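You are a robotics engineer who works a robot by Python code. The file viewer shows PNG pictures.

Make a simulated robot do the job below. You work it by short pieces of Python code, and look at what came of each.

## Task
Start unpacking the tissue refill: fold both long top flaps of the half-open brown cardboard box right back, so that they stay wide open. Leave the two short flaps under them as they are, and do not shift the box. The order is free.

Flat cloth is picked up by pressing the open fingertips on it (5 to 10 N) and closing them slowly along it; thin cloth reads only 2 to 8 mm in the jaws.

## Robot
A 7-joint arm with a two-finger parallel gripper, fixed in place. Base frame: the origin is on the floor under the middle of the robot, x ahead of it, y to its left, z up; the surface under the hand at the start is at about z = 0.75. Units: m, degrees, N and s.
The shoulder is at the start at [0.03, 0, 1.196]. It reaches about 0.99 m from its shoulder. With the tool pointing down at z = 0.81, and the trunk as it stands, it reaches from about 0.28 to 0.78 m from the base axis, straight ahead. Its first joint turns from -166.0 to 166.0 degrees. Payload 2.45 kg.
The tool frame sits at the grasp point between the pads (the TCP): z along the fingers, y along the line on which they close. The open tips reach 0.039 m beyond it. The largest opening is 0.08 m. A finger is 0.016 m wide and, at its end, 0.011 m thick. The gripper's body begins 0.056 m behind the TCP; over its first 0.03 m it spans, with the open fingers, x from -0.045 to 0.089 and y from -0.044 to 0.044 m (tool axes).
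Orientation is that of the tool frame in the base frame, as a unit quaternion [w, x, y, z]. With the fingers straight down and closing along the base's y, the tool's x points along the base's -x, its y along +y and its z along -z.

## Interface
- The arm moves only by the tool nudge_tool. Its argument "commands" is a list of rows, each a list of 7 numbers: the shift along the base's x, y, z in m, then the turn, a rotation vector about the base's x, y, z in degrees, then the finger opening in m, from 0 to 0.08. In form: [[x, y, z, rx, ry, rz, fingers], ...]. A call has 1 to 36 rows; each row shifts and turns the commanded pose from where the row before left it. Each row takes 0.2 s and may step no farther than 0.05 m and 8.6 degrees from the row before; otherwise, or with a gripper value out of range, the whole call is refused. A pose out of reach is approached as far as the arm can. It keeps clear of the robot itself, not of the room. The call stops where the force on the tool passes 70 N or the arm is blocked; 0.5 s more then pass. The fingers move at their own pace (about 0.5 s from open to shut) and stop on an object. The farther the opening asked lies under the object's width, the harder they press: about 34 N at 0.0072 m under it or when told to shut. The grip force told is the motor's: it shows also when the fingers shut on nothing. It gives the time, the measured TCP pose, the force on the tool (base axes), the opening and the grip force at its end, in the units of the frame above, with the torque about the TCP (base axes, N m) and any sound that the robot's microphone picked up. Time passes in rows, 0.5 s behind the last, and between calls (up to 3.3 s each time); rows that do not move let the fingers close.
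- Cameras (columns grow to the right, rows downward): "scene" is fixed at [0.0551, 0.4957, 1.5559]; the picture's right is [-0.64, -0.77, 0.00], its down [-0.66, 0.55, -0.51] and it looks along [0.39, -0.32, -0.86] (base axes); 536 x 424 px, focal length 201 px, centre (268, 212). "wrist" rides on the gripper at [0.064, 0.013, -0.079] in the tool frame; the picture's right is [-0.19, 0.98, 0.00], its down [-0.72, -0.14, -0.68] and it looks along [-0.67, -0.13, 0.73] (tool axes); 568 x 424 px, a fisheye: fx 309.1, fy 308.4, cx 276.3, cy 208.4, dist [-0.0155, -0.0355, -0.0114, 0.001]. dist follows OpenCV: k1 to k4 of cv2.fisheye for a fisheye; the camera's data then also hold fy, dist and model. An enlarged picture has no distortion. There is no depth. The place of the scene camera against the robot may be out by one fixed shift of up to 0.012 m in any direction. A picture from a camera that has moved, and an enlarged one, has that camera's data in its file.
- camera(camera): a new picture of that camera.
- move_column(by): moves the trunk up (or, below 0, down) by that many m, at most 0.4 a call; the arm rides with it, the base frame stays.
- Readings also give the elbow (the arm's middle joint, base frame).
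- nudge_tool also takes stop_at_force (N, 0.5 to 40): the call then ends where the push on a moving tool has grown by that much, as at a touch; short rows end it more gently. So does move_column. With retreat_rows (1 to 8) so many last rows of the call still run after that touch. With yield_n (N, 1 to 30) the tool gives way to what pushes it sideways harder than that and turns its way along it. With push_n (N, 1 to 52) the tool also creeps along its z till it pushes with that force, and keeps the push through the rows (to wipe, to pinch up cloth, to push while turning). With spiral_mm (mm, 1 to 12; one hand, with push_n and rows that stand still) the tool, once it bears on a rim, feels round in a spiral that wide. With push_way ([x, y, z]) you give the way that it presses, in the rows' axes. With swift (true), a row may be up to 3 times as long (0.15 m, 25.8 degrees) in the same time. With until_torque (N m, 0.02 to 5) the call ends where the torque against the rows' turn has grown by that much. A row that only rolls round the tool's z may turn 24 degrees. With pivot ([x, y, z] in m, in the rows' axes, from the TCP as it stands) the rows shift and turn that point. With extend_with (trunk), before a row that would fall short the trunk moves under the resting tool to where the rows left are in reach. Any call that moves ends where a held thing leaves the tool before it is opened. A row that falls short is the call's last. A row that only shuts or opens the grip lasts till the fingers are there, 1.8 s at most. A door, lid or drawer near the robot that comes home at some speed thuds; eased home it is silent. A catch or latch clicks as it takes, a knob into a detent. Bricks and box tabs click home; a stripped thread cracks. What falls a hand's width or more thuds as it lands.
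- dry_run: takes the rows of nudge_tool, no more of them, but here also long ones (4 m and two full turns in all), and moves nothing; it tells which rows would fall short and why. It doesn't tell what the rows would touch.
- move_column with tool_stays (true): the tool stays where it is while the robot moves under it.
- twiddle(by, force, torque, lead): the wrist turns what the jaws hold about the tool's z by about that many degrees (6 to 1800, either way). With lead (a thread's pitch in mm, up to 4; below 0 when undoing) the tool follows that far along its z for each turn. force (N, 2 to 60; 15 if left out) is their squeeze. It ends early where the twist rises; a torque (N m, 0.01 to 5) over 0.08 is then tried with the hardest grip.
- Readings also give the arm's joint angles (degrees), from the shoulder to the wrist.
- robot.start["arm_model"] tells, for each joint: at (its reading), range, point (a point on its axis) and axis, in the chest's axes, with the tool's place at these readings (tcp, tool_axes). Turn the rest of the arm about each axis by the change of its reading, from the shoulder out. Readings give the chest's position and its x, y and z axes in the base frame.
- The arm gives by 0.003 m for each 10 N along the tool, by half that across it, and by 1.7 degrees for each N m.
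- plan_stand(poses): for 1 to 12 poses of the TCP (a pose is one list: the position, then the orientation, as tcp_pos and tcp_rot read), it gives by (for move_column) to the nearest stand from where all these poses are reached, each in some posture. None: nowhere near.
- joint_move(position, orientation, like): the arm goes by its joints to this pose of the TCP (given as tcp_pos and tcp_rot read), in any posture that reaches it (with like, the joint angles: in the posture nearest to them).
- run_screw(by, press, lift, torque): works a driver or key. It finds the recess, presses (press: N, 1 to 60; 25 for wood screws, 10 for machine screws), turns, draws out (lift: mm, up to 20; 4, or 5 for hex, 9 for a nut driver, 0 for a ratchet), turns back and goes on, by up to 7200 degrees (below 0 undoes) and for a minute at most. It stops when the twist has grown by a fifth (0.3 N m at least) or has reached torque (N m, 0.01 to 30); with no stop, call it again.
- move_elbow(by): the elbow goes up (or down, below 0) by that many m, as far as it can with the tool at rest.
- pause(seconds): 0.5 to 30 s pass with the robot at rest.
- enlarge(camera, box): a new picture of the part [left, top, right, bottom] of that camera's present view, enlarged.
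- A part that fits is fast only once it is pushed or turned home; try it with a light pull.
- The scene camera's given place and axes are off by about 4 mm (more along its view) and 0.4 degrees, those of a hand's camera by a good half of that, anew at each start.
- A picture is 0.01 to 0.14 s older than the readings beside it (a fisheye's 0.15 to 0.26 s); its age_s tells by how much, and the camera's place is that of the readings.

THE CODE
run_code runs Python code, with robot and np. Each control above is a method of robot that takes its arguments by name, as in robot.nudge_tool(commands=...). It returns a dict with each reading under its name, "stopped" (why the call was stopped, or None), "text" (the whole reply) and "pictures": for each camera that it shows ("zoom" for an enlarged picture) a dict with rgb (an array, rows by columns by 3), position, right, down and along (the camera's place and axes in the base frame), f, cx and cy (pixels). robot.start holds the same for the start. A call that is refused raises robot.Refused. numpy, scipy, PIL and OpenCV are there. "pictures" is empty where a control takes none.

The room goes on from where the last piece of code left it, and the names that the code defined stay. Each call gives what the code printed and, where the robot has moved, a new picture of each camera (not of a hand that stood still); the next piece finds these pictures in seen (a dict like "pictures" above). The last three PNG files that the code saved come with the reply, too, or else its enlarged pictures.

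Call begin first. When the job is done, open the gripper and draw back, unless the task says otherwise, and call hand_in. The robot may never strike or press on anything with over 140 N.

Request:
begin()

```text
The code runs in /workdir/runs/start0.
t: 0.0
tcp_pos: [0.5135, 0.2908, 1.1232]
tcp_rot: [0.0, 0.0, 1.0, 0.0]
wrist_force: [-0.1, 0.2, -0.2]
ft_torque: [-0.02, 0.0, 0.01]
opening: 0.0799
gripper_force: 0.0
joint angles: [-19.3, 32.1, 16.1, 96.3, -10.6, 53.2, 39.5]
elbow: [0.2603, 0.091, 1.5197]
trunk travel left (down, up): [-0.225, 0.315]
chest position: [0.0008, 0.0, 1.1968]
chest axes: [[1.0, -0.0002, -0.0003], [0.0002, 1.0, -0.0001], [0.0003, 0.0001, 1.0]]
at 0 s; pictures: scene, wrist
```

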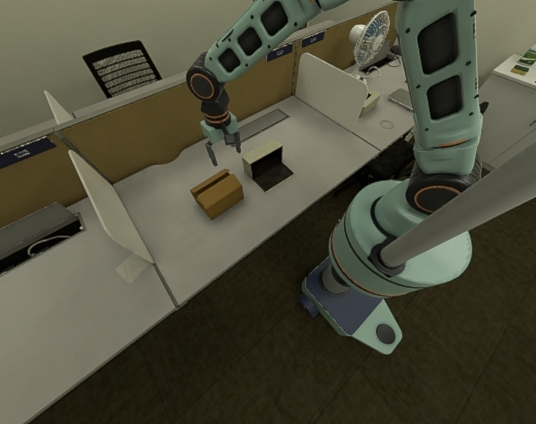

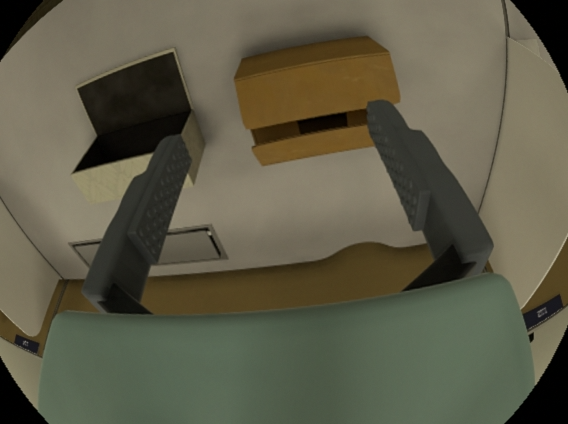

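```python
import json
from PIL import Image
print({k:v for k,v in robot.start.items() if k not in('pictures',)})
for k,p in robot.start['pictures'].items():
    print(k,{a:b for a,b in p.items() if a!='rgb'})
a=robot.enlarge(camera='scene',box=[170,140,310,240])
Image.fromarray(a['pictures']['zoom']['rgb']).save('a.png')
print(a['text'])
b=robot.enlarge(camera='wrist',box=[210,15,430,185])
Image.fromarray(b['pictures']['zoom']['rgb']).save('b.png')
print(b['text'])
print({k:v for k,v in b['pictures']['zoom'].items() if k!='rgb'})
```

```text
{'stopped': None, 'text': 't: 0.0\ntcp_pos: [0.5135, 0.2908, 1.1232]\ntcp_rot: [0.0, 0.0, 1.0, 0.0]\nwrist_force: [-0.1, 0.2, -0.2]\nft_torque: [-0.02, 0.0, 0.01]\nopening: 0.0799\ngripper_force: 0.0\njoint angles: [-19.3, 32.1, 16.1, 96.3, -10.6, 53.2, 39.5]\nelbow: [0.2603, 0.091, 1.5197]\ntrunk travel left (down, up): [-0.225, 0.315]\nchest position: [0.0008, 0.0, 1.1968]\nchest axes: [[1.0, -0.0002, -0.0003], [0.0002, 1.0, -0.0001], [0.0003, 0.0001, 1.0]]', 't': 0.0, 'tcp_pos': [0.5135, 0.2908, 1.1232], 'tcp_rot': [0.0, 0.0, 1.0, 0.0], 'wrist_force': [-0.1, 0.2, -0.2], 'ft_torque': [-0.02, 0.0, 0.01], 'opening': 0.0799, 'gripper_force': 0.0, 'joint angles': [-19.3, 32.1, 16.1, 96.3, -10.6, 53.2, 39.5], 'elbow': [0.2603, 0.091, 1.5197], 'trunk travel left (down, up)': [-0.225, 0.315], 'chest position': [0.0008, 0.0, 1.1968], 'chest axes': [[1.0, -0.0002, -0.0003], [0.0002, 1.0, -0.0001], [0.0003, 0.0001, 1.0]], 'arm_model': {'at': [-19.25, 32.05, 16.14, 96.27, -10.62, 53.19, 39.46], 'range': [[-164.0, 164.0], [-84.0, 118.0], [-147.0, 147.0], [2.0, 147.0], [-164.0, 164.0], [-115.0, 115.0], [-172.0, 172.0]], 'point': [[0.0297, -0.0001, -0.1728], [0.0296, -0.0001, 0.0003], [0.0906, 0.0211, 0.1034], [0.2595, 0.0918, 0.324], [0.3562,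 0.1619, 0.2833], [0.5136, 0.2914, 0.1308], [0.5136, 0.2914, 0.0608]], 'axis': [[0.0003, 0.0001, -1.0], [-0.3298, 0.9441, 0.0], [0.5007, 0.1749, 0.8477], [-0.5393, 0.8291, 0.1475], [0.6184, 0.5087, -0.599], [-0.6354, 0.7722, -0.0001], [0.0002, 0.0, -1.0]], 'slides': [False, False, False, False, False, False, False], 'tcp': [0.5137, 0.2914, -0.0728], 'tool_axes': [[-1.0, 0.0002, -0.0002], [0.0002, 1.0, 0.0], [0.0002, 0.0, -1.0]]}}
scene {'position': array([0.0551, 0.4957, 1.5559]), 'right': array([-0.6383, -0.7698,  0.    ]), 'down': array([-0.6629,  0.5497, -0.5084]), 'along': array([ 0.3913, -0.3245, -0.8611]), 'f': 201.4, 'cx': 268.0, 'cy': 212.0, 'age_s': 0.05}
wrist {'position': array([0.4497, 0.3055, 1.2025]), 'right': array([1.94e-01, 9.81e-01, 1.00e-04]), 'down': array([ 0.7189, -0.1422,  0.6804]), 'along': array([ 0.6675, -0.1319, -0.7329]), 'f': 309.1, 'cx': 276.3, 'cy': 208.4, 'fy': 308.4, 'dist': array([-0.0155, -0.0355, -0.0114,  0.001 ]), 'model': 'fisheye', 'age_s': 0.189}
3.83 times; it has an f, cx and cy of its own
1.97 times; it has an f, cx and cy of its own
{'position': array([0.4497, 0.3055, 1.2025]), 'right': array([1.94e-01, 9.81e-01, 1.00e-04]), 'down': array([ 0.7189, -0.1422,  0.6804]), 'along': array([ 0.6675, -0.1319, -0.7329]), 'f': 610.1, 'cx': 157.1, 'cy': 566.0, 'age_s': 0.189}
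at 0 s; pictures: a.png, b.png
```

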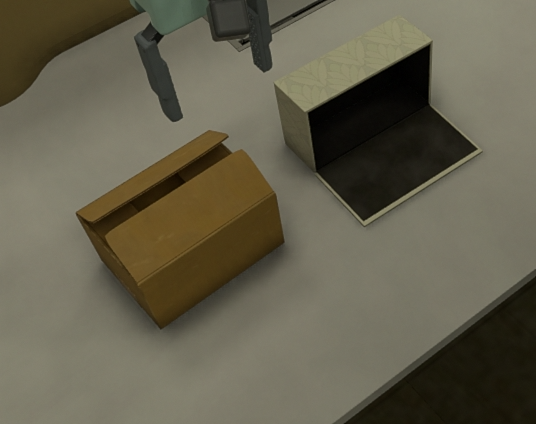

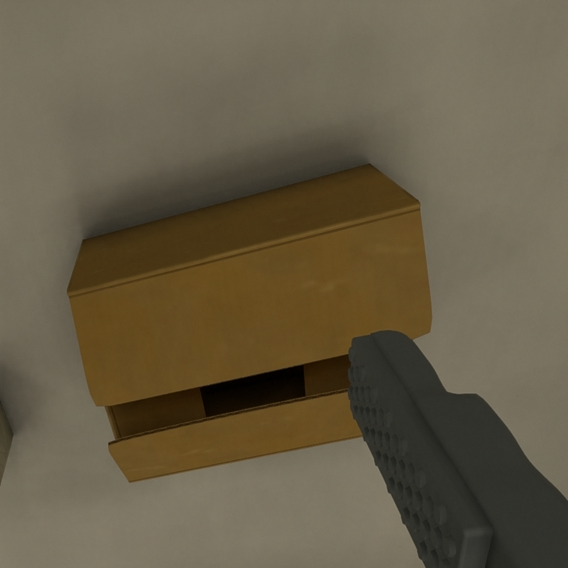

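```python
import cv2
from scipy.spatial.transform import Rotation as Rot
def ray(p,u,v):
    if p.get('model')=='fisheye':
        K=np.array([[p['f'],0,p['cx']],[0,p['fy'],p['cy']],[0,0,1]])
        x,y=cv2.fisheye.undistortPoints(np.array([[[u,v]]],float),K,np.array(p['dist']))[0,0]
    else:
        x,y=(u-p['cx'])/p['f'],(v-p['cy'])/p['f']
    d=np.array(p['along'])+x*np.array(p['right'])+y*np.array(p['down'])
    return np.array(p['position']),d/np.linalg.norm(d)
def tri(*rs):
    A=np.zeros((3,3));B=np.zeros(3)
    for o,d in rs:
        M=np.eye(3)-np.outer(d,d);A+=M;B+=M@o
    X=np.linalg.solve(A,B)
    return X,[float(np.linalg.norm(np.cross(X-o,d))) for o,d in rs]
def onz(r,z):
    o,d=r;return o+d*(z-o[2])/d[2]
def proj(p,X):
    X=np.atleast_2d(X)-p['position']
    c=np.stack([X@p['right'],X@p['down'],X@p['along']],1)
    if p.get('model')=='fisheye':
        r=np.hypot(c[:,0],c[:,1]);th=np.arctan2(r,c[:,2]);k=p['dist']
        td=th*(1+k[0]*th**2+k[1]*th**4+k[2]*th**6+k[3]*th**8)
        return np.stack([p['f']*td*c[:,0]/r+p['cx'],p['fy']*td*c[:,1]/r+p['cy']],1)
    return np.stack([p['f']*c[:,0]/c[:,2]+p['cx'],p['f']*c[:,1]/c[:,2]+p['cy']],1)
np.set_printoptions(precision=4,suppress=True)
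S0=a['pictures']['zoom'];W0=b['pictures']['zoom']
pts={'nb_lo':((284,242),(84,240)),'nb_hi':((162,328),(370,164)),'nh_lo':((277,194),(69,293)),'nh_hi':((137,285),(420,204)),
'nt_lo':((243,150),(96,405)),'nt_hi':((105,235),(431,331)),'ft_lo':((228,136),(108,443)),'fh_lo':((210,130),(130,482))}
for k,(s,w) in pts.items():
    print(k,*tri(ray(S0,*s),ray(W0,*w)))
```

```text
nb_lo [0.5558 0.2325 0.7521] [0.0019108906002190723, 0.0019108906002190647]
nb_hi [0.5457 0.4173 0.7592] [0.002979316337908211, 0.0029793163379080545]
nh_lo [0.5581 0.2304 0.8451] [0.002965039967404554, 0.0029650399674045168]
nh_hi [0.5476 0.4189 0.8551] [0.0016373090618592985, 0.0016373090618593024]
nt_lo [0.611  0.2351 0.8789] [0.0024584908152680274, 0.002458490815267976]
nt_hi [0.5963 0.4171 0.8932] [0.001966412693183002, 0.0019664126931828755]
ft_lo [0.6334 0.238  0.8857] [0.0014295801464457975, 0.0014295801464457127]
fh_lo [0.6824 0.2383 0.8558] [0.0026319020111730262, 0.0026319020111731637]
at 0 s; pictures: none, as the robot has not moved
```

```python
def q2R(q): return Rot.from_quat([q[1],q[2],q[3],q[0]])
def R2q(R):
    x,y,z,w=R.as_quat();return [w,x,y,z]
cur={'p':np.array(robot.start['tcp_pos']),'R':q2R(robot.start['tcp_rot']),'g':0.08}
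R0=q2R([0,0,1,0])
def rows_to(p0,Ra,p1,Rb,g,step=0.03,ang=6):
    dp=np.array(p1)-p0;rv=(Rb*Ra.inv()).as_rotvec(degrees=True)
    n=max(1,int(np.ceil(max(np.linalg.norm(dp)/step,np.linalg.norm(rv)/ang))))
    return [list(dp/n)+list(rv/n)+[g] for i in range(n)]
def show(r):
    print('t',r['t'],'p',r['tcp_pos'],'q',r['tcp_rot'],'F',r['wrist_force'],'T',r['ft_torque'],'op',r['opening'],'stop',r['stopped'])
    for l in r['text'].split('\n'):
        if 'sound' in l or 'short' in l or 'heard' in l: print('   ',l)
def goto(p,R=None,g=None,step=0.03,ang=6,quiet=False,**kw):
    R=cur['R'] if R is None else R
    g=cur['g'] if g is None else g
    rows=rows_to(cur['p'],cur['R'],p,R,g,step,ang)
    for i in range(0,len(rows),36):
        r=robot.nudge_tool(commands=[[float(x) for x in w] for w in rows[i:i+36]],**kw)
        if r['stopped']: break
    cur['g']=g
    if r['stopped']:
        cur['p']=np.array(r['tcp_pos']);cur['R']=q2R(r['tcp_rot'])
    else:
        cur['p']=np.array(p,float);cur['R']=R
    if not quiet: show(r)
    return r
def snap(cam='wrist'):
    return robot.camera(camera=cam)['pictures'][cam]
def zoom(cam,box,name=None):
    z=robot.enlarge(camera=cam,box=[int(x) for x in box])['pictures']['zoom']
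    if name: Image.fromarray(z['rgb']).save(name)
    return z
r=goto([0.52,0.31,1.02])
print(r['text'])
W1f=snap()
W1=zoom('wrist',[140,30,420,250],'a.png')
```

```text
t 1.4 p [0.5209, 0.3109, 1.02] q [0.0, 0.0, 1.0, 0.0] F [0.0, -0.9, -0.4] T [0.03, -0.03, -0.02] op 0.0799 stop None
t: 1.4
tcp_pos: [0.5209, 0.3109, 1.02]
tcp_rot: [0.0, 0.0, 1.0, 0.0]
wrist_force: [0.0, -0.9, -0.4]
ft_torque: [0.03, -0.03, -0.02]
opening: 0.0799
gripper_force: 0.2
joint angles: [-22.8, 42.4, 13.4, 95.9, -13.2, 43.3, 42.5]
elbow: [0.3054, 0.1237, 1.4691]
joints allow a turn about the tool's z of: [180.0, -250.0]
trunk travel left (down, up): [-0.225, 0.315]
chest position: [0.0005, -0.0002, 1.1968]
chest axes: [[1.0, -0.0002, -0.0001], [0.0002, 1.0, 0.0], [0.0001, 0.0, 1.0]]
at 1 s; pictures: scene, wrist, a.png
```

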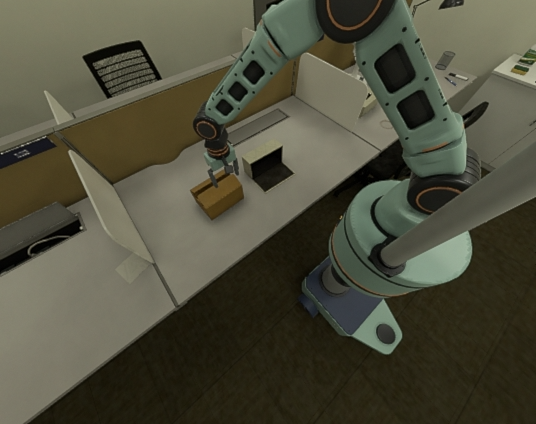

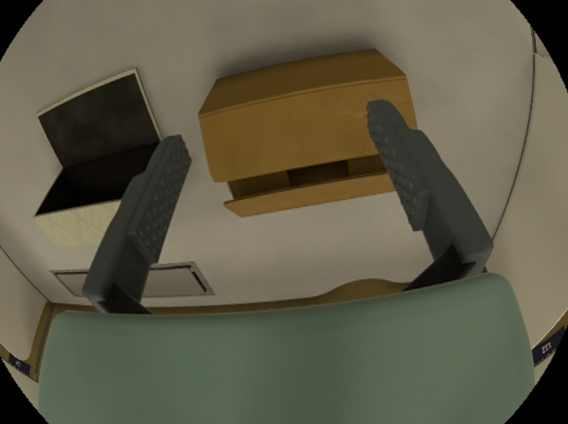

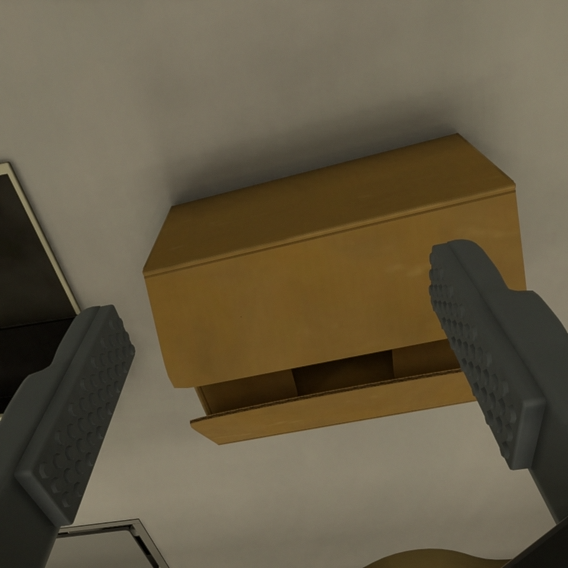

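```python
Sf=robot.start['pictures']['scene']
for n,uv in {'part_front':(152,262),'part_back':(115,186),'deskfront1':(178,306),'deskfront2':(380,150),'back2':(295,96)}.items():
    print(n,onz(ray(Sf,*uv),0.75))
for n,uv in {'hold_lid1':(365,225),'hold_lid2':(482,151),'hold_b':(316,172),'hold_b2':(286,143)}.items():
    print(n,onz(ray(S0,*uv),0.75))
rows=rows_to(cur['p'],cur['R'],[0.615,0.42,1.02],Rot.from_euler('z',-90,degrees=True)*R0,0.08)
print(robot.dry_run(commands=[[float(x) for x in w] for w in rows])['text'])
```

```text
part_front [0.5403 0.7041 0.75  ]
part_back [1.0295 0.6875 0.75  ]
deskfront1 [0.3245 0.6983 0.75  ]
deskfront2 [ 0.3301 -0.5587  0.75  ]
back2 [ 1.0301 -0.5598  0.75  ]
hold_lid1 [0.5114 0.1343 0.75  ]
hold_lid2 [ 0.5055 -0.0672  0.75  ]
hold_b [0.6209 0.1296 0.75  ]
hold_b2 [0.6879 0.1303 0.75  ]
every row is in reach
at 1 s; pictures: scene, wrist
```

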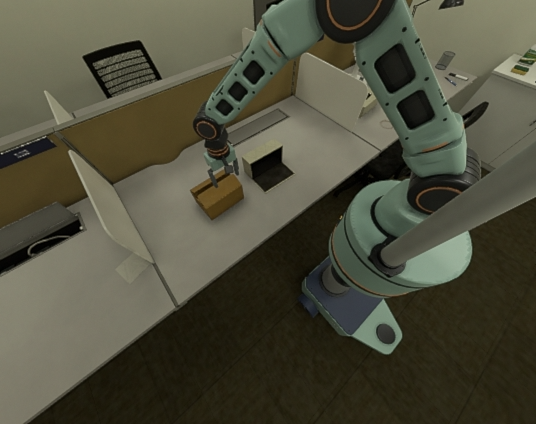

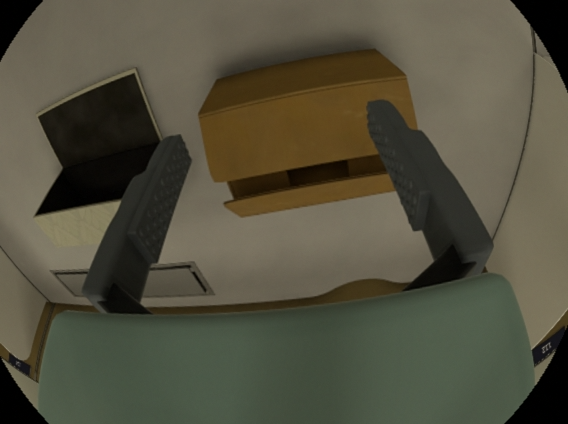

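```python
Rm=Rot.from_euler('z',-90,degrees=True)*R0
r=goto([0.615,0.42,1.02],Rm)
W2f=snap()
W2=zoom('wrist',[160,20,420,280],'a.png')
r=goto([0.615,0.50,0.98],Rm)
W3f=snap()
W3=zoom('wrist',[160,70,420,330],'b.png')
print(r['text'])
```

```text
t 5.3 p [0.6158, 0.4198, 1.0188] q [-0.001, 0.707, 0.707, -0.002] F [0.7, -0.1, 0.6] T [0.03, 0.0, -0.01] op 0.0799 stop None
t 6.5 p [0.6147, 0.5002, 0.98] q [0.0, 0.708, 0.706, 0.0] F [-0.7, 0.3, -0.1] T [-0.02, 0.01, 0.0] op 0.0799 stop None
t: 6.5
tcp_pos: [0.6147, 0.5002, 0.98]
tcp_rot: [0.0, 0.708, 0.706, 0.0]
wrist_force: [-0.7, 0.3, -0.1]
ft_torque: [-0.02, 0.01, 0.0]
opening: 0.0799
gripper_force: 0.1
joint angles: [-42.9, 75.1, -8.5, 33.4, 8.8, 71.9, 128.1]
elbow: [0.328, 0.2661, 1.265]
joints allow a turn about the tool's z of: [50.0, -310.0]
trunk travel left (down, up): [-0.225, 0.315]
chest position: [0.0006, -0.0002, 1.1968]
chest axes: [[1.0, -0.0002, -0.0001], [0.0002, 1.0, 0.0001], [0.0001, -0.0001, 1.0]]
at 6 s; pictures: scene, wrist, a.png, b.png
```

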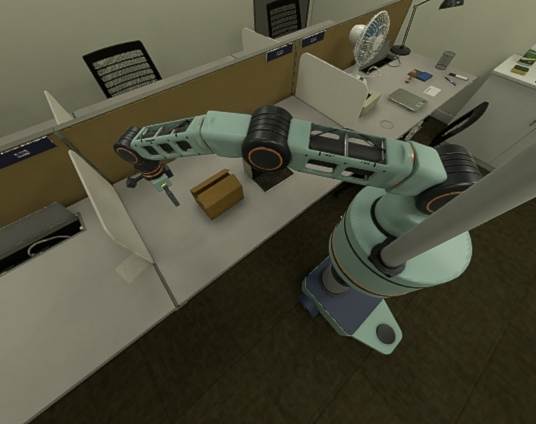

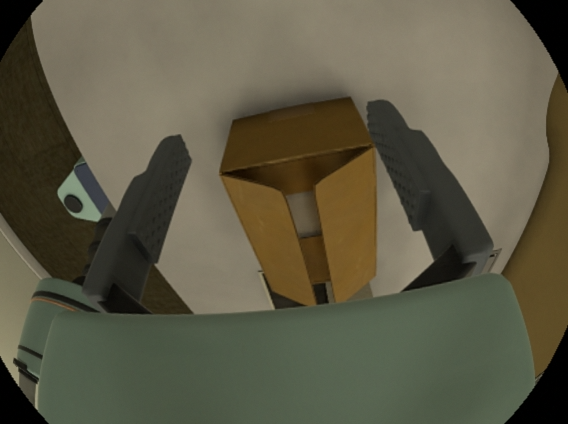

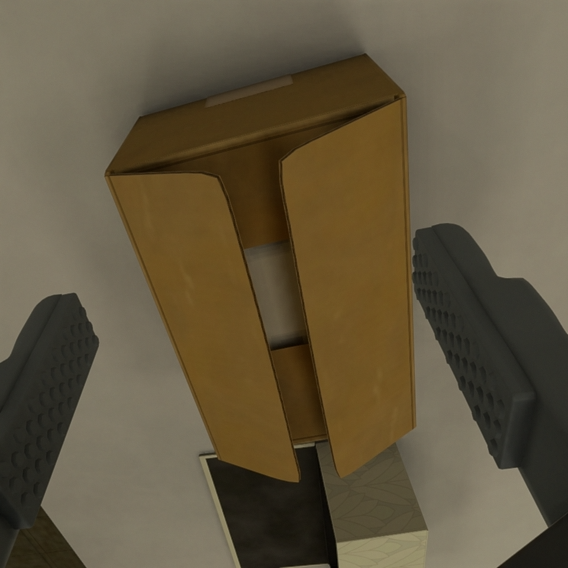

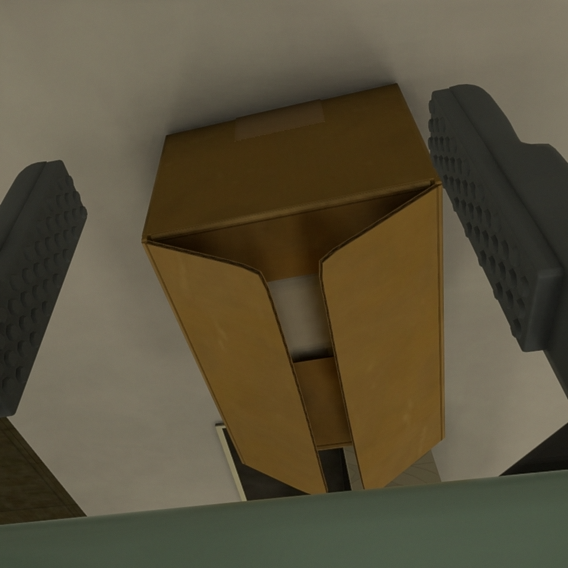

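```python
obs={'nb_lo':[(W0,84,240),(W1,172,207),(S0,284,242)],
'nb_hi':[(W0,370,164),(W1,458,134),(W2,140,117),(W3,166,135)],
'fb_hi':[(W2,366,54),(W3,396,83)],
'nh_lo':[(W0,69,293),(W1,143,272),(W2,218,457),(W3,242,462)],
'nh_hi':[(W0,420,204),(W1,516,185),(W2,106,174),(W3,143,241)],
'fh_lo':[(W0,130,482),(W1,219,445),(W2,416,428),(W3,444,439)],
'fh_hi':[(W2,405,96),(W3,441,183),(S0,76,213)],
'nt_lo':[(W0,96,405),(W1,176,388),(W2,299,482)],
'nt_hi':[(W0,431,331),(W2,219,177),(W3,262,274)],
'ft_lo':[(W0,108,443),(W1,190,422),(W2,340,478)],
'ft_hi':[(W2,281,161),(W3,320,262),(S0,90,222)],
'sf_hi_edge':[(W2,268,245),(W3,294,277)],}
P={}
for k,o in obs.items():
    X,e=tri(*[ray(*w) for w in o]);P[k]=X;print(k,X,np.array(e))
```

```text
nb_lo [0.5574 0.2319 0.7501] [0.002  0.0014 0.0021]
nb_hi [0.5502 0.4216 0.75  ] [0.0005 0.0021 0.0009 0.0015]
fb_hi [0.6813 0.4252 0.7446] [0.0001 0.0001]
nh_lo [0.5569 0.2338 0.8508] [0.0007 0.0019 0.0006 0.0013]
nh_hi [0.5504 0.4212 0.8509] [0.0005 0.0015 0.0004 0.0008]
fh_lo [0.6872 0.2387 0.8528] [0.0009 0.0015 0.0003 0.0009]
fh_hi [0.6818 0.4223 0.8443] [0.002  0.0003 0.0017]
nt_lo [0.6099 0.2381 0.8854] [0.0009 0.0009 0.0002]
nt_hi [0.6029 0.4209 0.8851] [0.0009 0.0004 0.0006]
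ft_lo [0.6347 0.2386 0.8865] [0.001  0.0009 0.0003]
ft_hi [0.6271 0.42   0.8829] [0.0008 0.0006 0.0012]
sf_hi_edge [0.6123 0.3609 0.8189] [0.0011 0.0011]
at 6 s; pictures: none, as the robot has not moved
```

```python
yaw=2.0
Rz=Rot.from_euler('z',yaw,degrees=True)
U=Rz.apply([1,0,0]);V=Rz.apply([0,1,0]);Z=np.array([0,0,1.])
C=np.array([0.619,0.329,0.0])
r=goto([0.615,0.45,1.02],Rm)
r=goto([0.58,0.329,1.02],Rz*R0,g=0.0)
r=robot.pause(seconds=0.5);show(r)
Wc=snap()
Wz=zoom('wrist',[200,70,360,230],'a.png')
Sz=zoom('scene',[170,120,290,230],'b.png')
print({k:v for k,v in Wz.items() if k!='rgb'})
p=np.array(r['tcp_pos']);Rr=q2R(r['tcp_rot'])
for zt in (0.03,0.039,0.045,0.05,0.055):
    print(zt,proj(Wz,[p+Rr.apply([x,0,zt]) for x in(-0.008,0,0.008)]).round(0).tolist(),proj(Sz,p+Rr.apply([0,0,zt])))
```

```text
t 7.7 p [0.6141, 0.4507, 1.0192] q [-0.002, 0.707, 0.707, 0.0] F [-0.4, 0.5, 0.1] T [-0.01, -0.01, -0.05] op 0.0799 stop None
t 11.4 p [0.5797, 0.3285, 1.0201] q [-0.002, -0.016, 1.0, 0.002] F [-0.2, 0.5, -0.2] T [0.01, -0.03, 0.03] op 0.0001 stop None
t 11.9 p [0.5796, 0.3285, 1.0198] q [-0.002, -0.016, 1.0, 0.001] F [-0.2, 0.2, -1.1] T [-0.01, -0.02, -0.02] op 0.0001 stop None
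{'position': array([0.5154, 0.3403, 1.0992]), 'right': array([0.1619, 0.9868, 0.0035]), 'down': array([ 0.7229, -0.1211,  0.6802]), 'along': array([ 0.6717, -0.1076, -0.733 ]), 'f': 989.4, 'cx': 269.9, 'cy': 495.3, 'age_s': 0.216}
0.03 [[270.0, 336.0], [257.0, 283.0], [244.0, 226.0]] [[200.3429 196.9447]]
0.039 [[269.0, 299.0], [258.0, 248.0], [245.0, 192.0]] [[202.5467 203.3012]]
0.045 [[269.0, 276.0], [258.0, 226.0], [246.0, 171.0]] [[203.9909 207.467 ]]
0.05 [[269.0, 258.0], [258.0, 208.0], [246.0, 155.0]] [[205.1796 210.8956]]
0.055 [[269.0, 241.0], [258.0, 192.0], [247.0, 139.0]] [[206.3549 214.2858]]
at 12 s; pictures: scene, wrist, a.png, b.png
```

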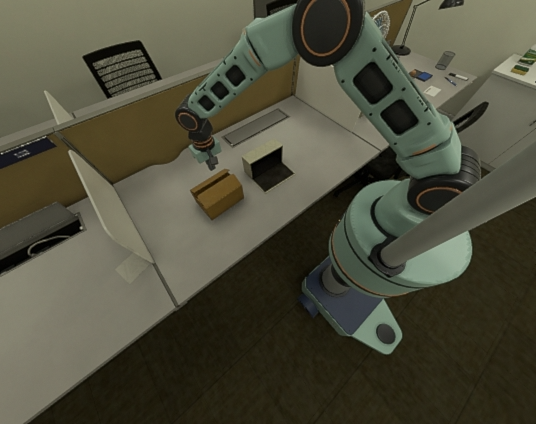

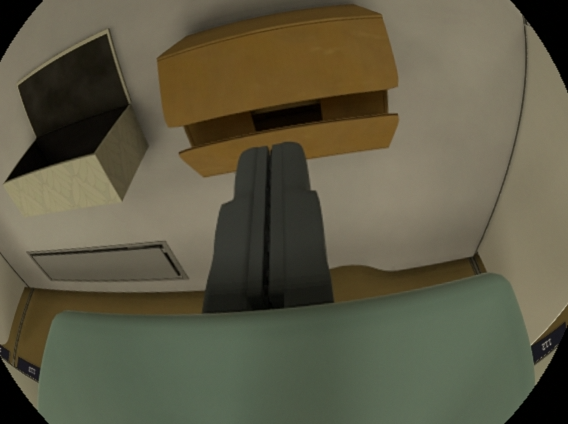

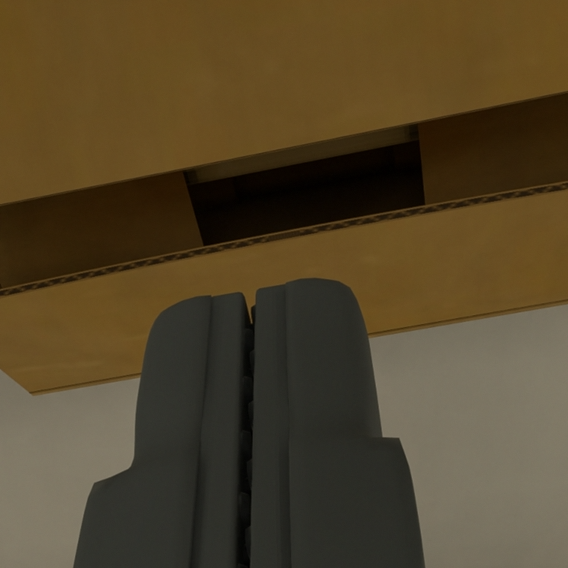

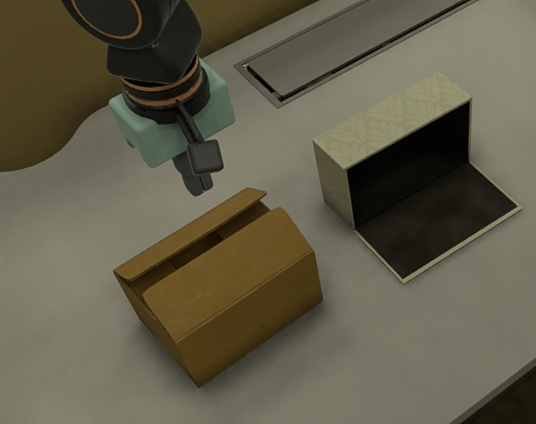

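```python
def tool_ray(pic,u,v,p,R):
    o,d=ray(pic,u,v);return R.inv().apply(o-p),R.inv().apply(d)
def on(r,ax,val):
    o,d=r;return o+d*(val-o[ax])/d[ax]
p1=np.array([0.5209, 0.3109, 1.02])
print('open')
for n,uv,y in [('L tip near',(112,306),-0.04),('L tip far',(134,350),-0.04),('L pad base near',(22,472),-0.04),('L pad base far',(70,522),-0.04),('R tip near',(433,250),0.04),('R tip far',(430,292),0.04),('R base near',(524,402),0.04),('R base far',(512,466),0.04)]:
    rr=tool_ray(W1,*uv,p1,R0);print(n,on(rr,1,y),on(rr,0,0.008),on(rr,0,-0.008))
print('closed')
for n,uv in [('tipL',(242,293)),('tipR',(258,289)),('outL',(160,315)),('outR',(350,290)),('stepL',(95,483)),('stepR',(398,438))]:
    rr=tool_ray(Wz,*uv,p,Rr);print(n,on(rr,0,0.008),on(rr,0,0.004),on(rr,0,0))
print('scene tip',tri(ray(Sz,203,192),ray(Wz,250,291)), p)
print(proj(Sz,[p+Rr.apply([0,0,z]) for z in (0,0.01,0.02,0.03)]))
for k,uv in {'nh_lo':(314,252),'nh_hi':(175,344),'fh_hi':(114,271),'fh_lo':(248,187),'nb_hi':(199,387),'nb_lo':(323,299)}.items(): print(k,proj(Sz,P[k]),uv)
```

```text
open
L tip near [ 0.011  -0.04    0.0335] [ 0.008  -0.043   0.0399] [-0.008  -0.0589  0.074 ]
L tip far [-0.003  -0.04    0.0343] [ 0.008  -0.0313  0.0156] [-0.008  -0.0439  0.0427]
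L pad base near [ 0.0128 -0.04   -0.0246] [ 0.008  -0.045  -0.0195] [-0.008  -0.0614 -0.0024]
L pad base far [-0.003  -0.04   -0.0232] [ 0.008  -0.0313 -0.0324] [-0.008  -0.0439 -0.019 ]
R tip near [0.0088 0.04   0.0359] [0.008  0.0404 0.0376] [-0.008   0.0484  0.071 ]
R tip far [-0.0034  0.04    0.0382] [0.008  0.0353 0.0182] [-0.008   0.0419  0.0461]
R base near [ 0.0102  0.04   -0.0223] [ 0.008   0.0411 -0.02  ] [-0.008   0.0493 -0.003 ]
R base far [-0.0042  0.04   -0.0223] [ 0.008   0.0351 -0.0325] [-0.008   0.0415 -0.0191]
closed
tipL [0.008  0.0001 0.0149] [ 0.004  -0.0009  0.0216] [ 0.     -0.0019  0.0283]
tipR [0.008  0.0018 0.0152] [0.004  0.001  0.0219] [0.     0.0001 0.0286]
outL [ 0.008  -0.0091  0.0133] [ 0.004  -0.0107  0.0199] [ 0.     -0.0124  0.0265]
outR [0.008  0.0118 0.0118] [0.004  0.0116 0.0183] [0.     0.0115 0.0248]
stepL [ 0.008  -0.013  -0.0131] [ 0.004  -0.0149 -0.0084] [ 0.     -0.0168 -0.0037]
stepR [ 0.008   0.0144 -0.0132] [ 0.004   0.0144 -0.0085] [ 0.      0.0145 -0.0038]
scene tip (array([0.5723, 0.328 , 1.0024]), [0.0011479544568756708, 0.0011479544568758098]) [0.5796 0.3285 1.0198]
[[192.6559 174.7721]
 [195.2786 182.3369]
 [197.8402 189.7258]
 [200.3429 196.9447]]
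nh_lo [[310.7827 251.3981]] (314, 252)
nh_hi [[171.0152 344.4059]] (175, 344)
fh_hi [[112.1209 271.8405]] (114, 271)
fh_lo [[243.9953 186.4133]] (248, 187)
nb_hi [[193.9935 389.3275]] (199, 387)
nb_lo [[321.0041 300.2852]] (323, 299)
at 12 s; pictures: none, as the robot has not moved
```

```python
def B(X): X=np.array(X)-C;return np.array([X@U,X@V,X[2]])
for n,uv in [('near edge',(0,205)),('near edge',(284,150)),('near edge',(567,92)),('far edge',(0,292)),('far edge',(284,232)),('far edge',(567,185))]:
    print(n,B(onz(ray(Wz,*uv),0.885)))
for n,uv in [('short lo',(185,172)),('short lo',(203,245)),('short hi',(418,125)),('short hi',(425,204))]:
    print(n,B(onz(ray(Wz,*uv),0.848)))
for k in P: print(k,B(P[k]))
TIP=0.016;HU=0.064;HZ=0.851;LF=0.063
def toolR(side,al):
    s=-side*U;a=np.cos(np.radians(al))*s+np.sin(np.radians(al))*Z
    z=-a;y=V;x=np.cross(y,z)
    return Rot.from_matrix(np.stack([x,y,z],1)),a
def pose(side,th,al,r=0.046,off=0.0,v=0.0):
    s=-side*U;H=C+side*HU*U+HZ*Z+v*V
    t=np.radians(th);d=np.cos(t)*s+np.sin(t)*Z;n=np.sin(t)*s-np.cos(t)*Z
    R,a=toolR(side,al);A=np.radians(al);na=np.sin(A)*s-np.cos(A)*Z
    if th<al: cen=H+LF*d-(LF-r)*a+(0.009+off)*na
    else: cen=H+r*d+(0.009+off)*n
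    tip=cen-0.008*a
    return tip+TIP*a,R
def path_rows(poses,g=0.0):
    rows=[];p,R=cur['p'],cur['R']
    for p1,R1 in poses:
        rows+=rows_to(p,R,p1,R1,g,0.03,6);p,R=p1,R1
    return [[float(x) for x in w] for w in rows]
def follow(poses,g=0.0,**kw):
    rows=path_rows(poses,g);assert len(rows)<=36,len(rows)
    r=robot.nudge_tool(commands=rows,**kw)
    if r['stopped']: cur['p']=np.array(r['tcp_pos']);cur['R']=q2R(r['tcp_rot'])
    else: cur['p'],cur['R']=poses[-1]
    show(r);print('  err',np.array(r['tcp_pos'])-poses[-1][0]);return r
alf=lambda th: 65 if th<65 else min(90,65+(th-65)*25/115)
for th in (33,45,65,90,120,150,180,210):
    p_,R_=pose(1,th,alf(th),r=0.049);print(th,B(p_),B(p_+R_.apply([0,0,TIP])))
print(robot.dry_run(commands=path_rows([pose(1,th,alf(th),r=0.049) for th in range(33,230,12)]))['text'])
```

```text
near edge [-0.0106 -0.0667  0.885 ]
near edge [-0.0105  0.0003  0.885 ]
near edge [-0.0111  0.0623  0.885 ]
far edge [ 0.0112 -0.0754  0.885 ]
far edge [ 0.0092 -0.0034  0.885 ]
far edge [0.0104 0.0623 0.885 ]
short lo [ 0.0062 -0.0291  0.848 ]
short lo [ 0.028  -0.0296  0.848 ]
short hi [0.0058 0.0329 0.848 ]
short hi [0.028  0.0326 0.848 ]
nb_lo [-0.065  -0.0949  0.7501]
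nb_hi [-0.0655  0.0949  0.75  ]
fb_hi [0.0656 0.094  0.7446]
nh_lo [-0.0654 -0.093   0.8508]
nh_hi [-0.0654  0.0945  0.8509]
fh_lo [ 0.065  -0.0926  0.8528]
fh_hi [0.066  0.091  0.8443]
nt_lo [-0.0122 -0.0905  0.8854]
nt_hi [-0.0129  0.0924  0.8851]
ft_lo [ 0.0126 -0.0909  0.8865]
ft_hi [0.0113 0.0907 0.8829]
sf_hi_edge [-0.0055  0.0321  0.8189]
33 [ 0.0055 -0.      0.8761] [ 0.0123 -0.      0.8616]
45 [ 0.0138 -0.      0.8863] [ 0.0206 -0.      0.8718]
65 [0.0318 0.     0.8989] [0.0385 0.     0.8844]
90 [ 0.0523 -0.      0.9075] [ 0.0577 -0.      0.8925]
120 [0.0789 0.     0.9057] [0.0825 0.     0.8901]
150 [0.101  0.     0.8912] [0.1028 0.     0.8753]
180 [ 0.113 -0.     0.868] [ 0.113 -0.     0.852]
210 [ 0.1109 -0.      0.8423] [ 0.1109 -0.      0.8263]
would fall short: row 19 (row 19: the arm is stretched; short by 0.008 m and 0.0 degrees; the last pose is in reach with the trunk moved by -0.05 m; with extend_with the robot looks for a place from which the rows are in reach)
at 12 s; pictures: scene, wrist
```

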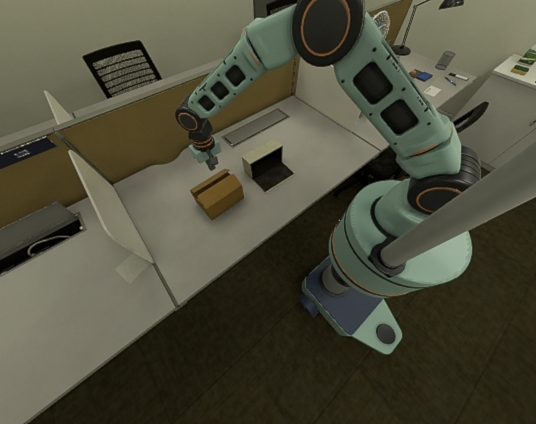

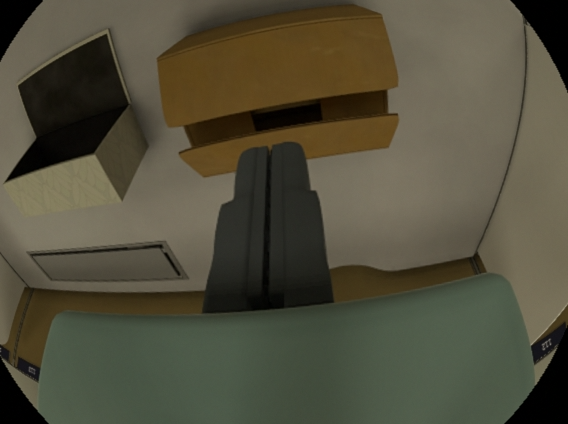

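```python
r=robot.move_column(by=-0.10,tool_stays=True);print(r['text'])
cur['p']=np.array(r['tcp_pos']);cur['R']=q2R(r['tcp_rot'])
print(robot.dry_run(commands=path_rows([pose(1,th,alf(th),r=0.049) for th in range(33,230,12)]))['text'])
R80,a80=toolR(1,80)
G=C+0.885*Z-0.0004*U
r=goto(G+a80*(TIP+0.04),R80,g=0.0)
r=goto(G+a80*(TIP+0.008),R80,g=0.0,step=0.01)
print(r['text'])
Wa=zoom('wrist',[170,50,390,270],'a.png')
Sa=zoom('scene',[180,140,270,230],'b.png')
```

```text
t: 14.0
tcp_pos: [0.5794, 0.3283, 1.0196]
tcp_rot: [-0.002, -0.016, 1.0, 0.001]
wrist_force: [0.6, 0.3, -0.8]
ft_torque: [0.01, -0.01, 0.0]
opening: 0.0001
gripper_force: 30.2
joint angles: [-22.1, 41.7, 14.0, 78.9, -10.3, 60.7, 36.0]
elbow: [0.3034, 0.1203, 1.371]
trunk travel left (down, up): [-0.125, 0.415]
chest position: [-0.0005, -0.0001, 1.094]
chest axes: [[1.0, 0.0001, -0.0004], [-0.0001, 1.0, -0.0002], [0.0004, 0.0002, 1.0]]
every row is in reach
t 15.3 p [0.6105, 0.329, 0.94] q [0.091, -0.019, 0.996, 0.002] F [-0.4, -0.5, -0.5] T [0.03, 0.01, 0.03] op 0.0001 stop None
t 16.5 p [0.615, 0.3299, 0.908] q [0.091, -0.019, 0.996, 0.002] F [-0.7, -0.2, 0.3] T [-0.01, 0.04, -0.02] op 0.0001 stop None
t: 16.5
tcp_pos: [0.615, 0.3299, 0.908]
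tcp_rot: [0.091, -0.019, 0.996, 0.002]
wrist_force: [-0.7, -0.2, 0.3]
ft_torque: [-0.01, 0.04, -0.02]
opening: 0.0001
gripper_force: 30.7
joint angles: [-25.8, 49.7, 8.0, 82.4, -17.1, 40.3, 40.6]
elbow: [0.3284, 0.1526, 1.3297]
joints allow a turn about the tool's z of: [180.0, -240.0]
trunk travel left (down, up): [-0.125, 0.415]
chest position: [-0.0006, -0.0001, 1.0941]
chest axes: [[1.0, 0.0001, -0.0003], [-0.0001, 1.0, -0.0001], [0.0003, 0.0001, 1.0]]
at 17 s; pictures: scene, wrist, a.png, b.png
```

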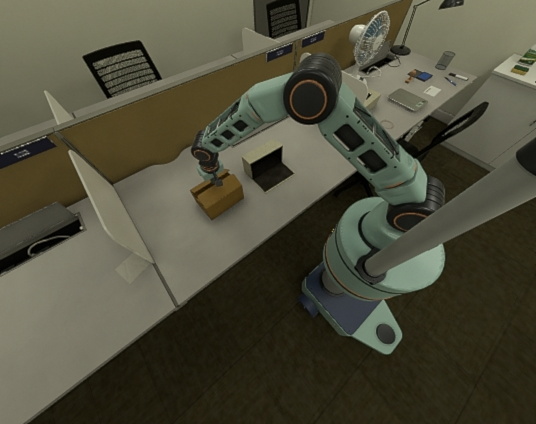

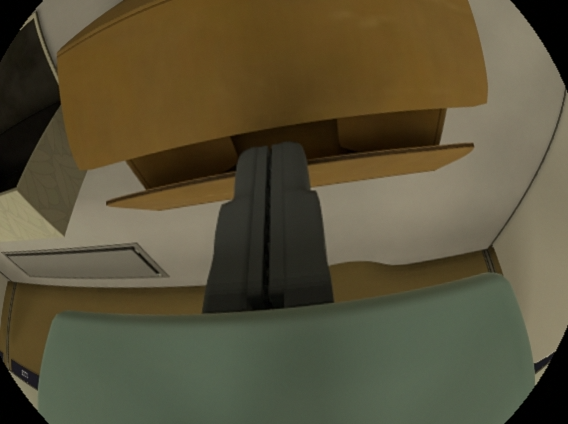

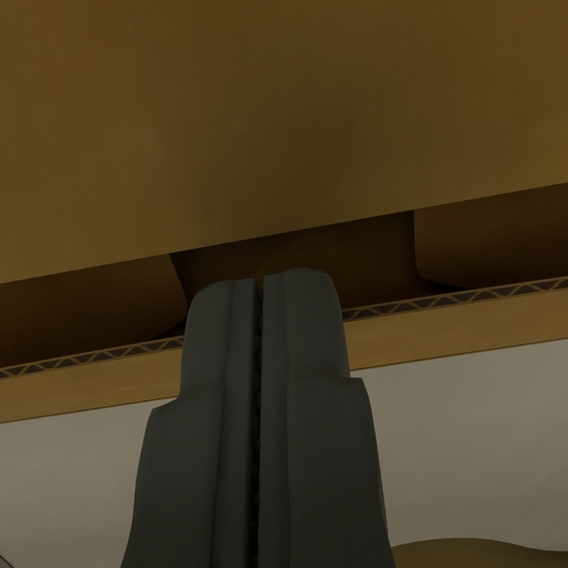

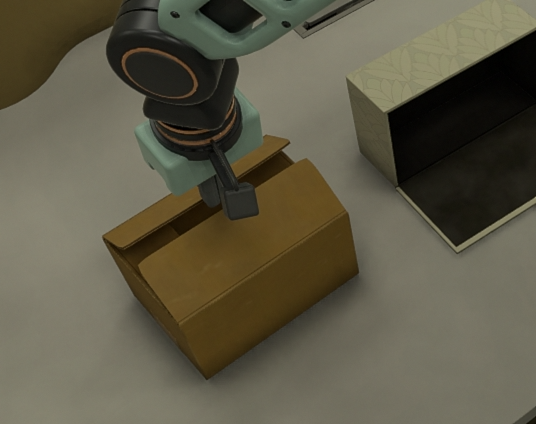

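```python
for n,uv in [('near edge',(0,284)),('near edge',(284,232)),('near edge',(567,182)),('far edge in',(0,367)),('far edge out',(0,379)),('far edge in',(567,277)),('far edge out',(567,289))]:
    print(n,B(onz(ray(Wa,*uv),0.884)),B(onz(ray(Wa,*uv),0.886)))
def line_tri(picA,uvA,picB,uvB):
    oa,da=ray(picA,*uvA);ob,db=ray(picB,*uvB)
    oa,ob=B(oa)[[0,2]],B(ob)[[0,2]];da=np.array([da@U,da[2]]);db=np.array([db@U,db[2]])
    t=np.linalg.solve(np.stack([da,-db],1),ob-oa);return oa+t[0]*da
print(line_tri(Wa,(284,232),Wz,(284,150)),line_tri(Wa,(284,322),Wz,(284,229)))
p=np.array(r['tcp_pos']);Rr=q2R(r['tcp_rot'])
for x in(-0.008,0.008): print(B(p+Rr.apply([x,0,TIP])),B(p+Rr.apply([x,0,TIP+0.008])))
```

```text
near edge [-0.01   -0.0451  0.884 ] [-0.0115 -0.0438  0.886 ]
near edge [-0.0104  0.0049  0.884 ] [-0.012   0.0051  0.886 ]
near edge [-0.0105  0.0494  0.884 ] [-0.0121  0.0486  0.886 ]
far edge in [ 0.0099 -0.0558  0.884 ] [ 0.0079 -0.0543  0.886 ]
far edge out [ 0.0133 -0.0576  0.884 ] [ 0.0112 -0.0561  0.886 ]
far edge in [0.0098 0.0525 0.884 ] [0.0078 0.0516 0.886 ]
far edge out [0.0128 0.0529 0.884 ] [0.0107 0.0521 0.886 ]
[-0.0096  0.8829] [0.0079 0.886 ]
[0.0068 0.0011 0.8937] [0.0083 0.0011 0.8858]
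[-0.0089  0.001   0.8908] [-0.0075  0.001   0.8829]
at 17 s; pictures: none, as the robot has not moved
```

```python
G=C+0.885*Z-0.0014*U
r=goto(G+a80*(TIP+0.006),R80,g=0.0)
r=goto(G+a80*(TIP-0.019),R80,g=0.0,step=0.004,stop_at_force=3)
Wa=zoom('wrist',[120,20,440,270],'a.png')
Sa=zoom('scene',[180,140,270,230],'b.png')
```

```text
t 17.1 p [0.6135, 0.3303, 0.9059] q [0.091, -0.019, 0.996, 0.002] F [0.5, -0.5, 0.4] T [0.01, 0.0, 0.01] op 0.0001 stop None
t 19.1 p [0.6184, 0.3304, 0.8819] q [0.091, -0.019, 0.996, 0.002] F [0.0, -0.6, 0.0] T [0.01, -0.02, -0.01] op 0.0001 stop None
at 19 s; pictures: scene, wrist, a.png, b.png
```

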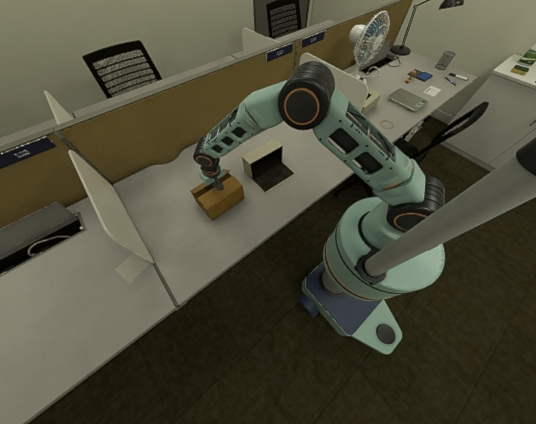

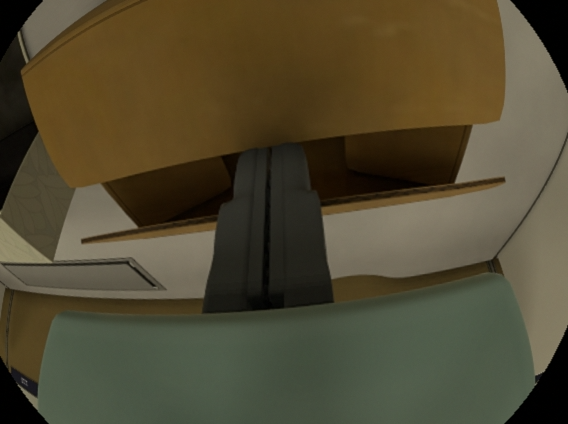

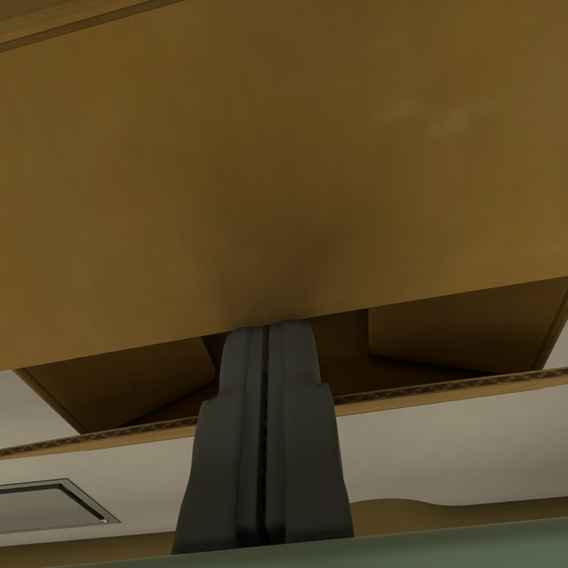

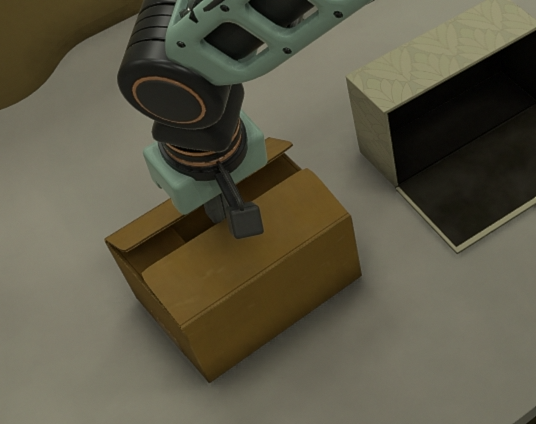

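```python
S1=zoom('scene',[170,140,310,240])
def side(A,Bb,box,k=3,name='c.png'):
    l,t,r_,b_=box
    im=np.concatenate([A['rgb'][t:b_,l:r_],Bb['rgb'][t:b_,l:r_]],1)
    im=cv2.resize(im,None,fx=k,fy=k,interpolation=cv2.INTER_CUBIC)
    im=np.clip(255*(im/255.)**0.7,0,255).astype(np.uint8)
    Image.fromarray(im).save(name)
def track(A,Bb,uv,h=14,s=20):
    ga=A['rgb'].astype(np.float32);gb=Bb['rgb'].astype(np.float32)
    u,v=uv;T=ga[v-h:v+h+1,u-h:u+h+1];I=gb[v-h-s:v+h+s+1,u-h-s:u+h+s+1]
    m=cv2.matchTemplate(I,T,cv2.TM_CCOEFF_NORMED);j,i=np.unravel_index(m.argmax(),m.shape)
    def sub(a,b,c): return 0.5*(a-c)/(a-2*b+c)
    du=i-s+(sub(*m[j,i-1:i+2]) if 0<i<2*s else 0);dv=j-s+(sub(*m[j-1:j+2,i]) if 0<j<2*s else 0)
    return du,dv,m.max()
def boxshift(S):
    for n,uv,z in [('nb_hi',(162,328),0.75),('nb_lo',(284,242),0.75),('holder',(365,225),0.75)]:
        du,dv,q=track(S0,S,uv)
        print(n,'px',round(du,2),round(dv,2),'q',round(float(q),2),'mm',1000*(onz(ray(S,uv[0]+du,uv[1]+dv),z)-onz(ray(S0,*uv),z))[:2])
boxshift(S1)
side(S0,S1,(60,110,300,340),k=3)
Wf=snap()
for n,uv in [('nt_lo',(75,187)),('nt_hi',(501,120)),('ft_lo',(82,240)),('ft_hi',(505,179))]:
    o,d=ray(Wf,*uv);vv=-0.091 if 'lo' in n else 0.092
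    t=(vv-B(o)[1])/(d@V);print(n,B(o+t*d))
r=robot.pause(seconds=1);show(r)
```

```text
nb_hi px 1.94 2.44 q 0.99 mm [-4.277  -0.0255]
nb_lo px 2.2 2.04 q 1.0 mm [-4.3016 -0.298 ]
holder px -0.01 -0.02 q 1.0 mm [ 0.0284 -0.0105]
nt_lo [-0.0082 -0.091   0.8673]
nt_hi [-0.0103  0.092   0.8692]
ft_lo [ 0.0073 -0.091   0.8861]
ft_hi [0.0082 0.092  0.8842]
t 20.1 p [0.6186, 0.3306, 0.882] q [0.091, -0.019, 0.996, 0.002] F [0.1, -0.2, -1.1] T [-0.01, -0.02, 0.01] op 0.0001 stop None
at 20 s; pictures: scene, wrist, c.png
```

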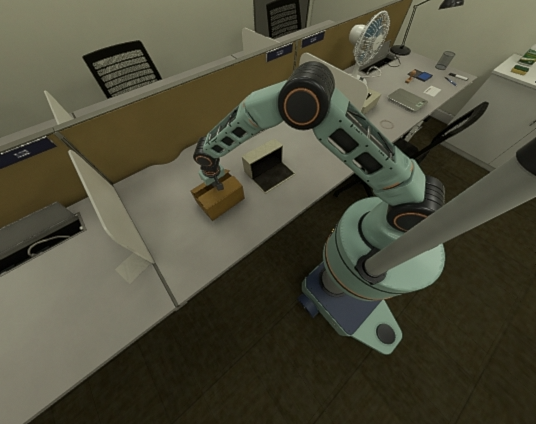

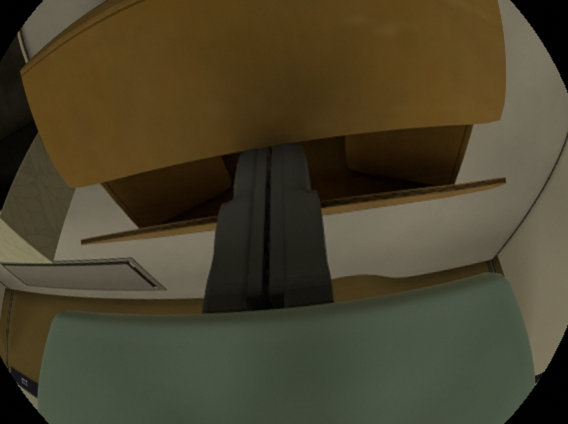

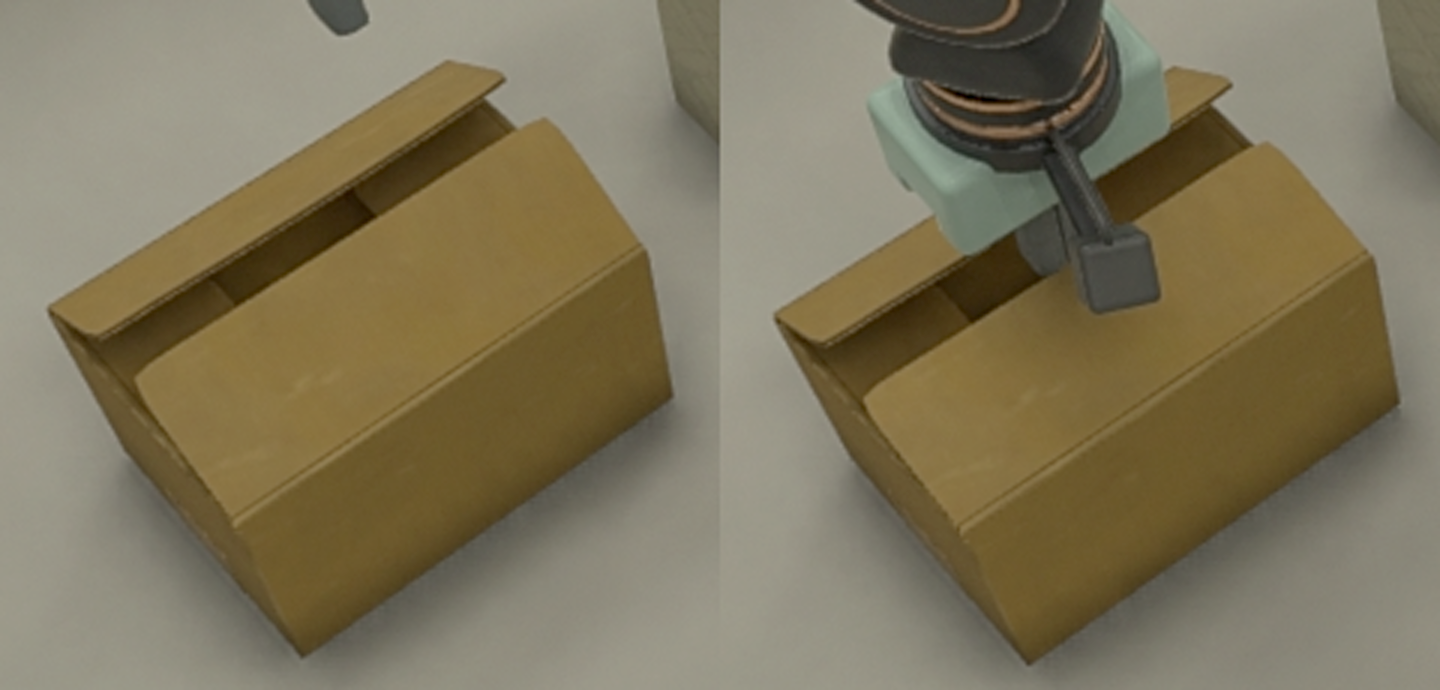

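```python
C0=C.copy();C=C0+np.array([-0.0043,0,0])
HU=0.0645
def pose(side,th,al,r=0.046,off=0.0,v=0.0):
    # r: radius of the touching fingertip corner
    s=-side*U;H=C+side*HU*U+HZ*Z+v*V
    t=np.radians(th);d=np.cos(t)*s+np.sin(t)*Z;n=np.sin(t)*s-np.cos(t)*Z
    R,a=toolR(side,al);A=np.radians(al);na=np.sin(A)*s-np.cos(A)*Z
    if th<al: K=H+LF*d-(LF-r)*a+(0.001+off)*na
    else: K=H+r*d+(0.001+off)*n
    tip=K+0.008*na
    return tip+TIP*a,R
print(B(cur['p']),B(pose(1,33,80,0.045)[0]))
ps=[pose(1,th,al,rr) for th,al,rr in [(33.5,76,0.045),(34,72,0.045),(34.5,68,0.045),(35,64,0.045),(36,60,0.045),(38,60,0.0455),(41,60,0.046),(44,60,0.0465),(47,60,0.047),(50,60,0.0475)]]
for p_,R_ in ps: print(B(p_),B(p_+R_.apply([0,0,TIP])), B(p_+R_.apply([0.089,0,-0.056])))
r=follow(ps)
S1=zoom('scene',[170,140,310,240]);boxshift(S1);side(S0,S1,(60,110,300,340),k=3)
```

```text
[ 0.0034 -0.0002  0.882 ] [0.0031 0.     0.8818]
[0.0037 0.     0.8817] [0.0076 0.     0.8661] [-0.0962  0.      0.9145]
[ 0.0043 -0.      0.8815] [ 0.0093 -0.      0.8663] [-0.0976 -0.      0.9073]
[ 0.005  -0.      0.8815] [ 0.011  -0.      0.8666] [-0.0985 -0.      0.9   ]
[ 0.0057 -0.      0.8814] [ 0.0127 -0.      0.867 ] [-0.0989  0.      0.8927]
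[0.0067 0.     0.8818] [0.0147 0.     0.8679] [-0.0983  0.      0.8858]
[0.0078 0.     0.884 ] [0.0158 0.     0.8701] [-0.0973  0.      0.888 ]
[0.0097 0.     0.887 ] [0.0177 0.     0.8731] [-0.0954 -0.      0.891 ]
[ 0.0116 -0.      0.8898] [0.0196 0.     0.876 ] [-0.0934 -0.      0.8938]
[0.0137 0.     0.8926] [0.0217 0.     0.8787] [-0.0913  0.      0.8966]
[0.016  0.     0.8952] [0.024  0.     0.8813] [-0.0891 -0.      0.8992]
t 22.5 p [0.6313, 0.3301, 0.8954] q [0.258, -0.018, 0.966, 0.003] F [-0.6, 0.5, -0.4] T [0.0, -0.01, 0.01] op 0.0001 stop None
  err [0.0006 0.0005 0.0002]
nb_hi px 1.87 2.31 q 0.99 mm [-4.0777 -0.0562]
nb_lo px 2.1 1.91 q 1.0 mm [-4.0596 -0.3097]
holder px -0.01 -0.03 q 1.0 mm [ 0.0378 -0.0167]
at 22 s; pictures: scene, wrist, c.png
```

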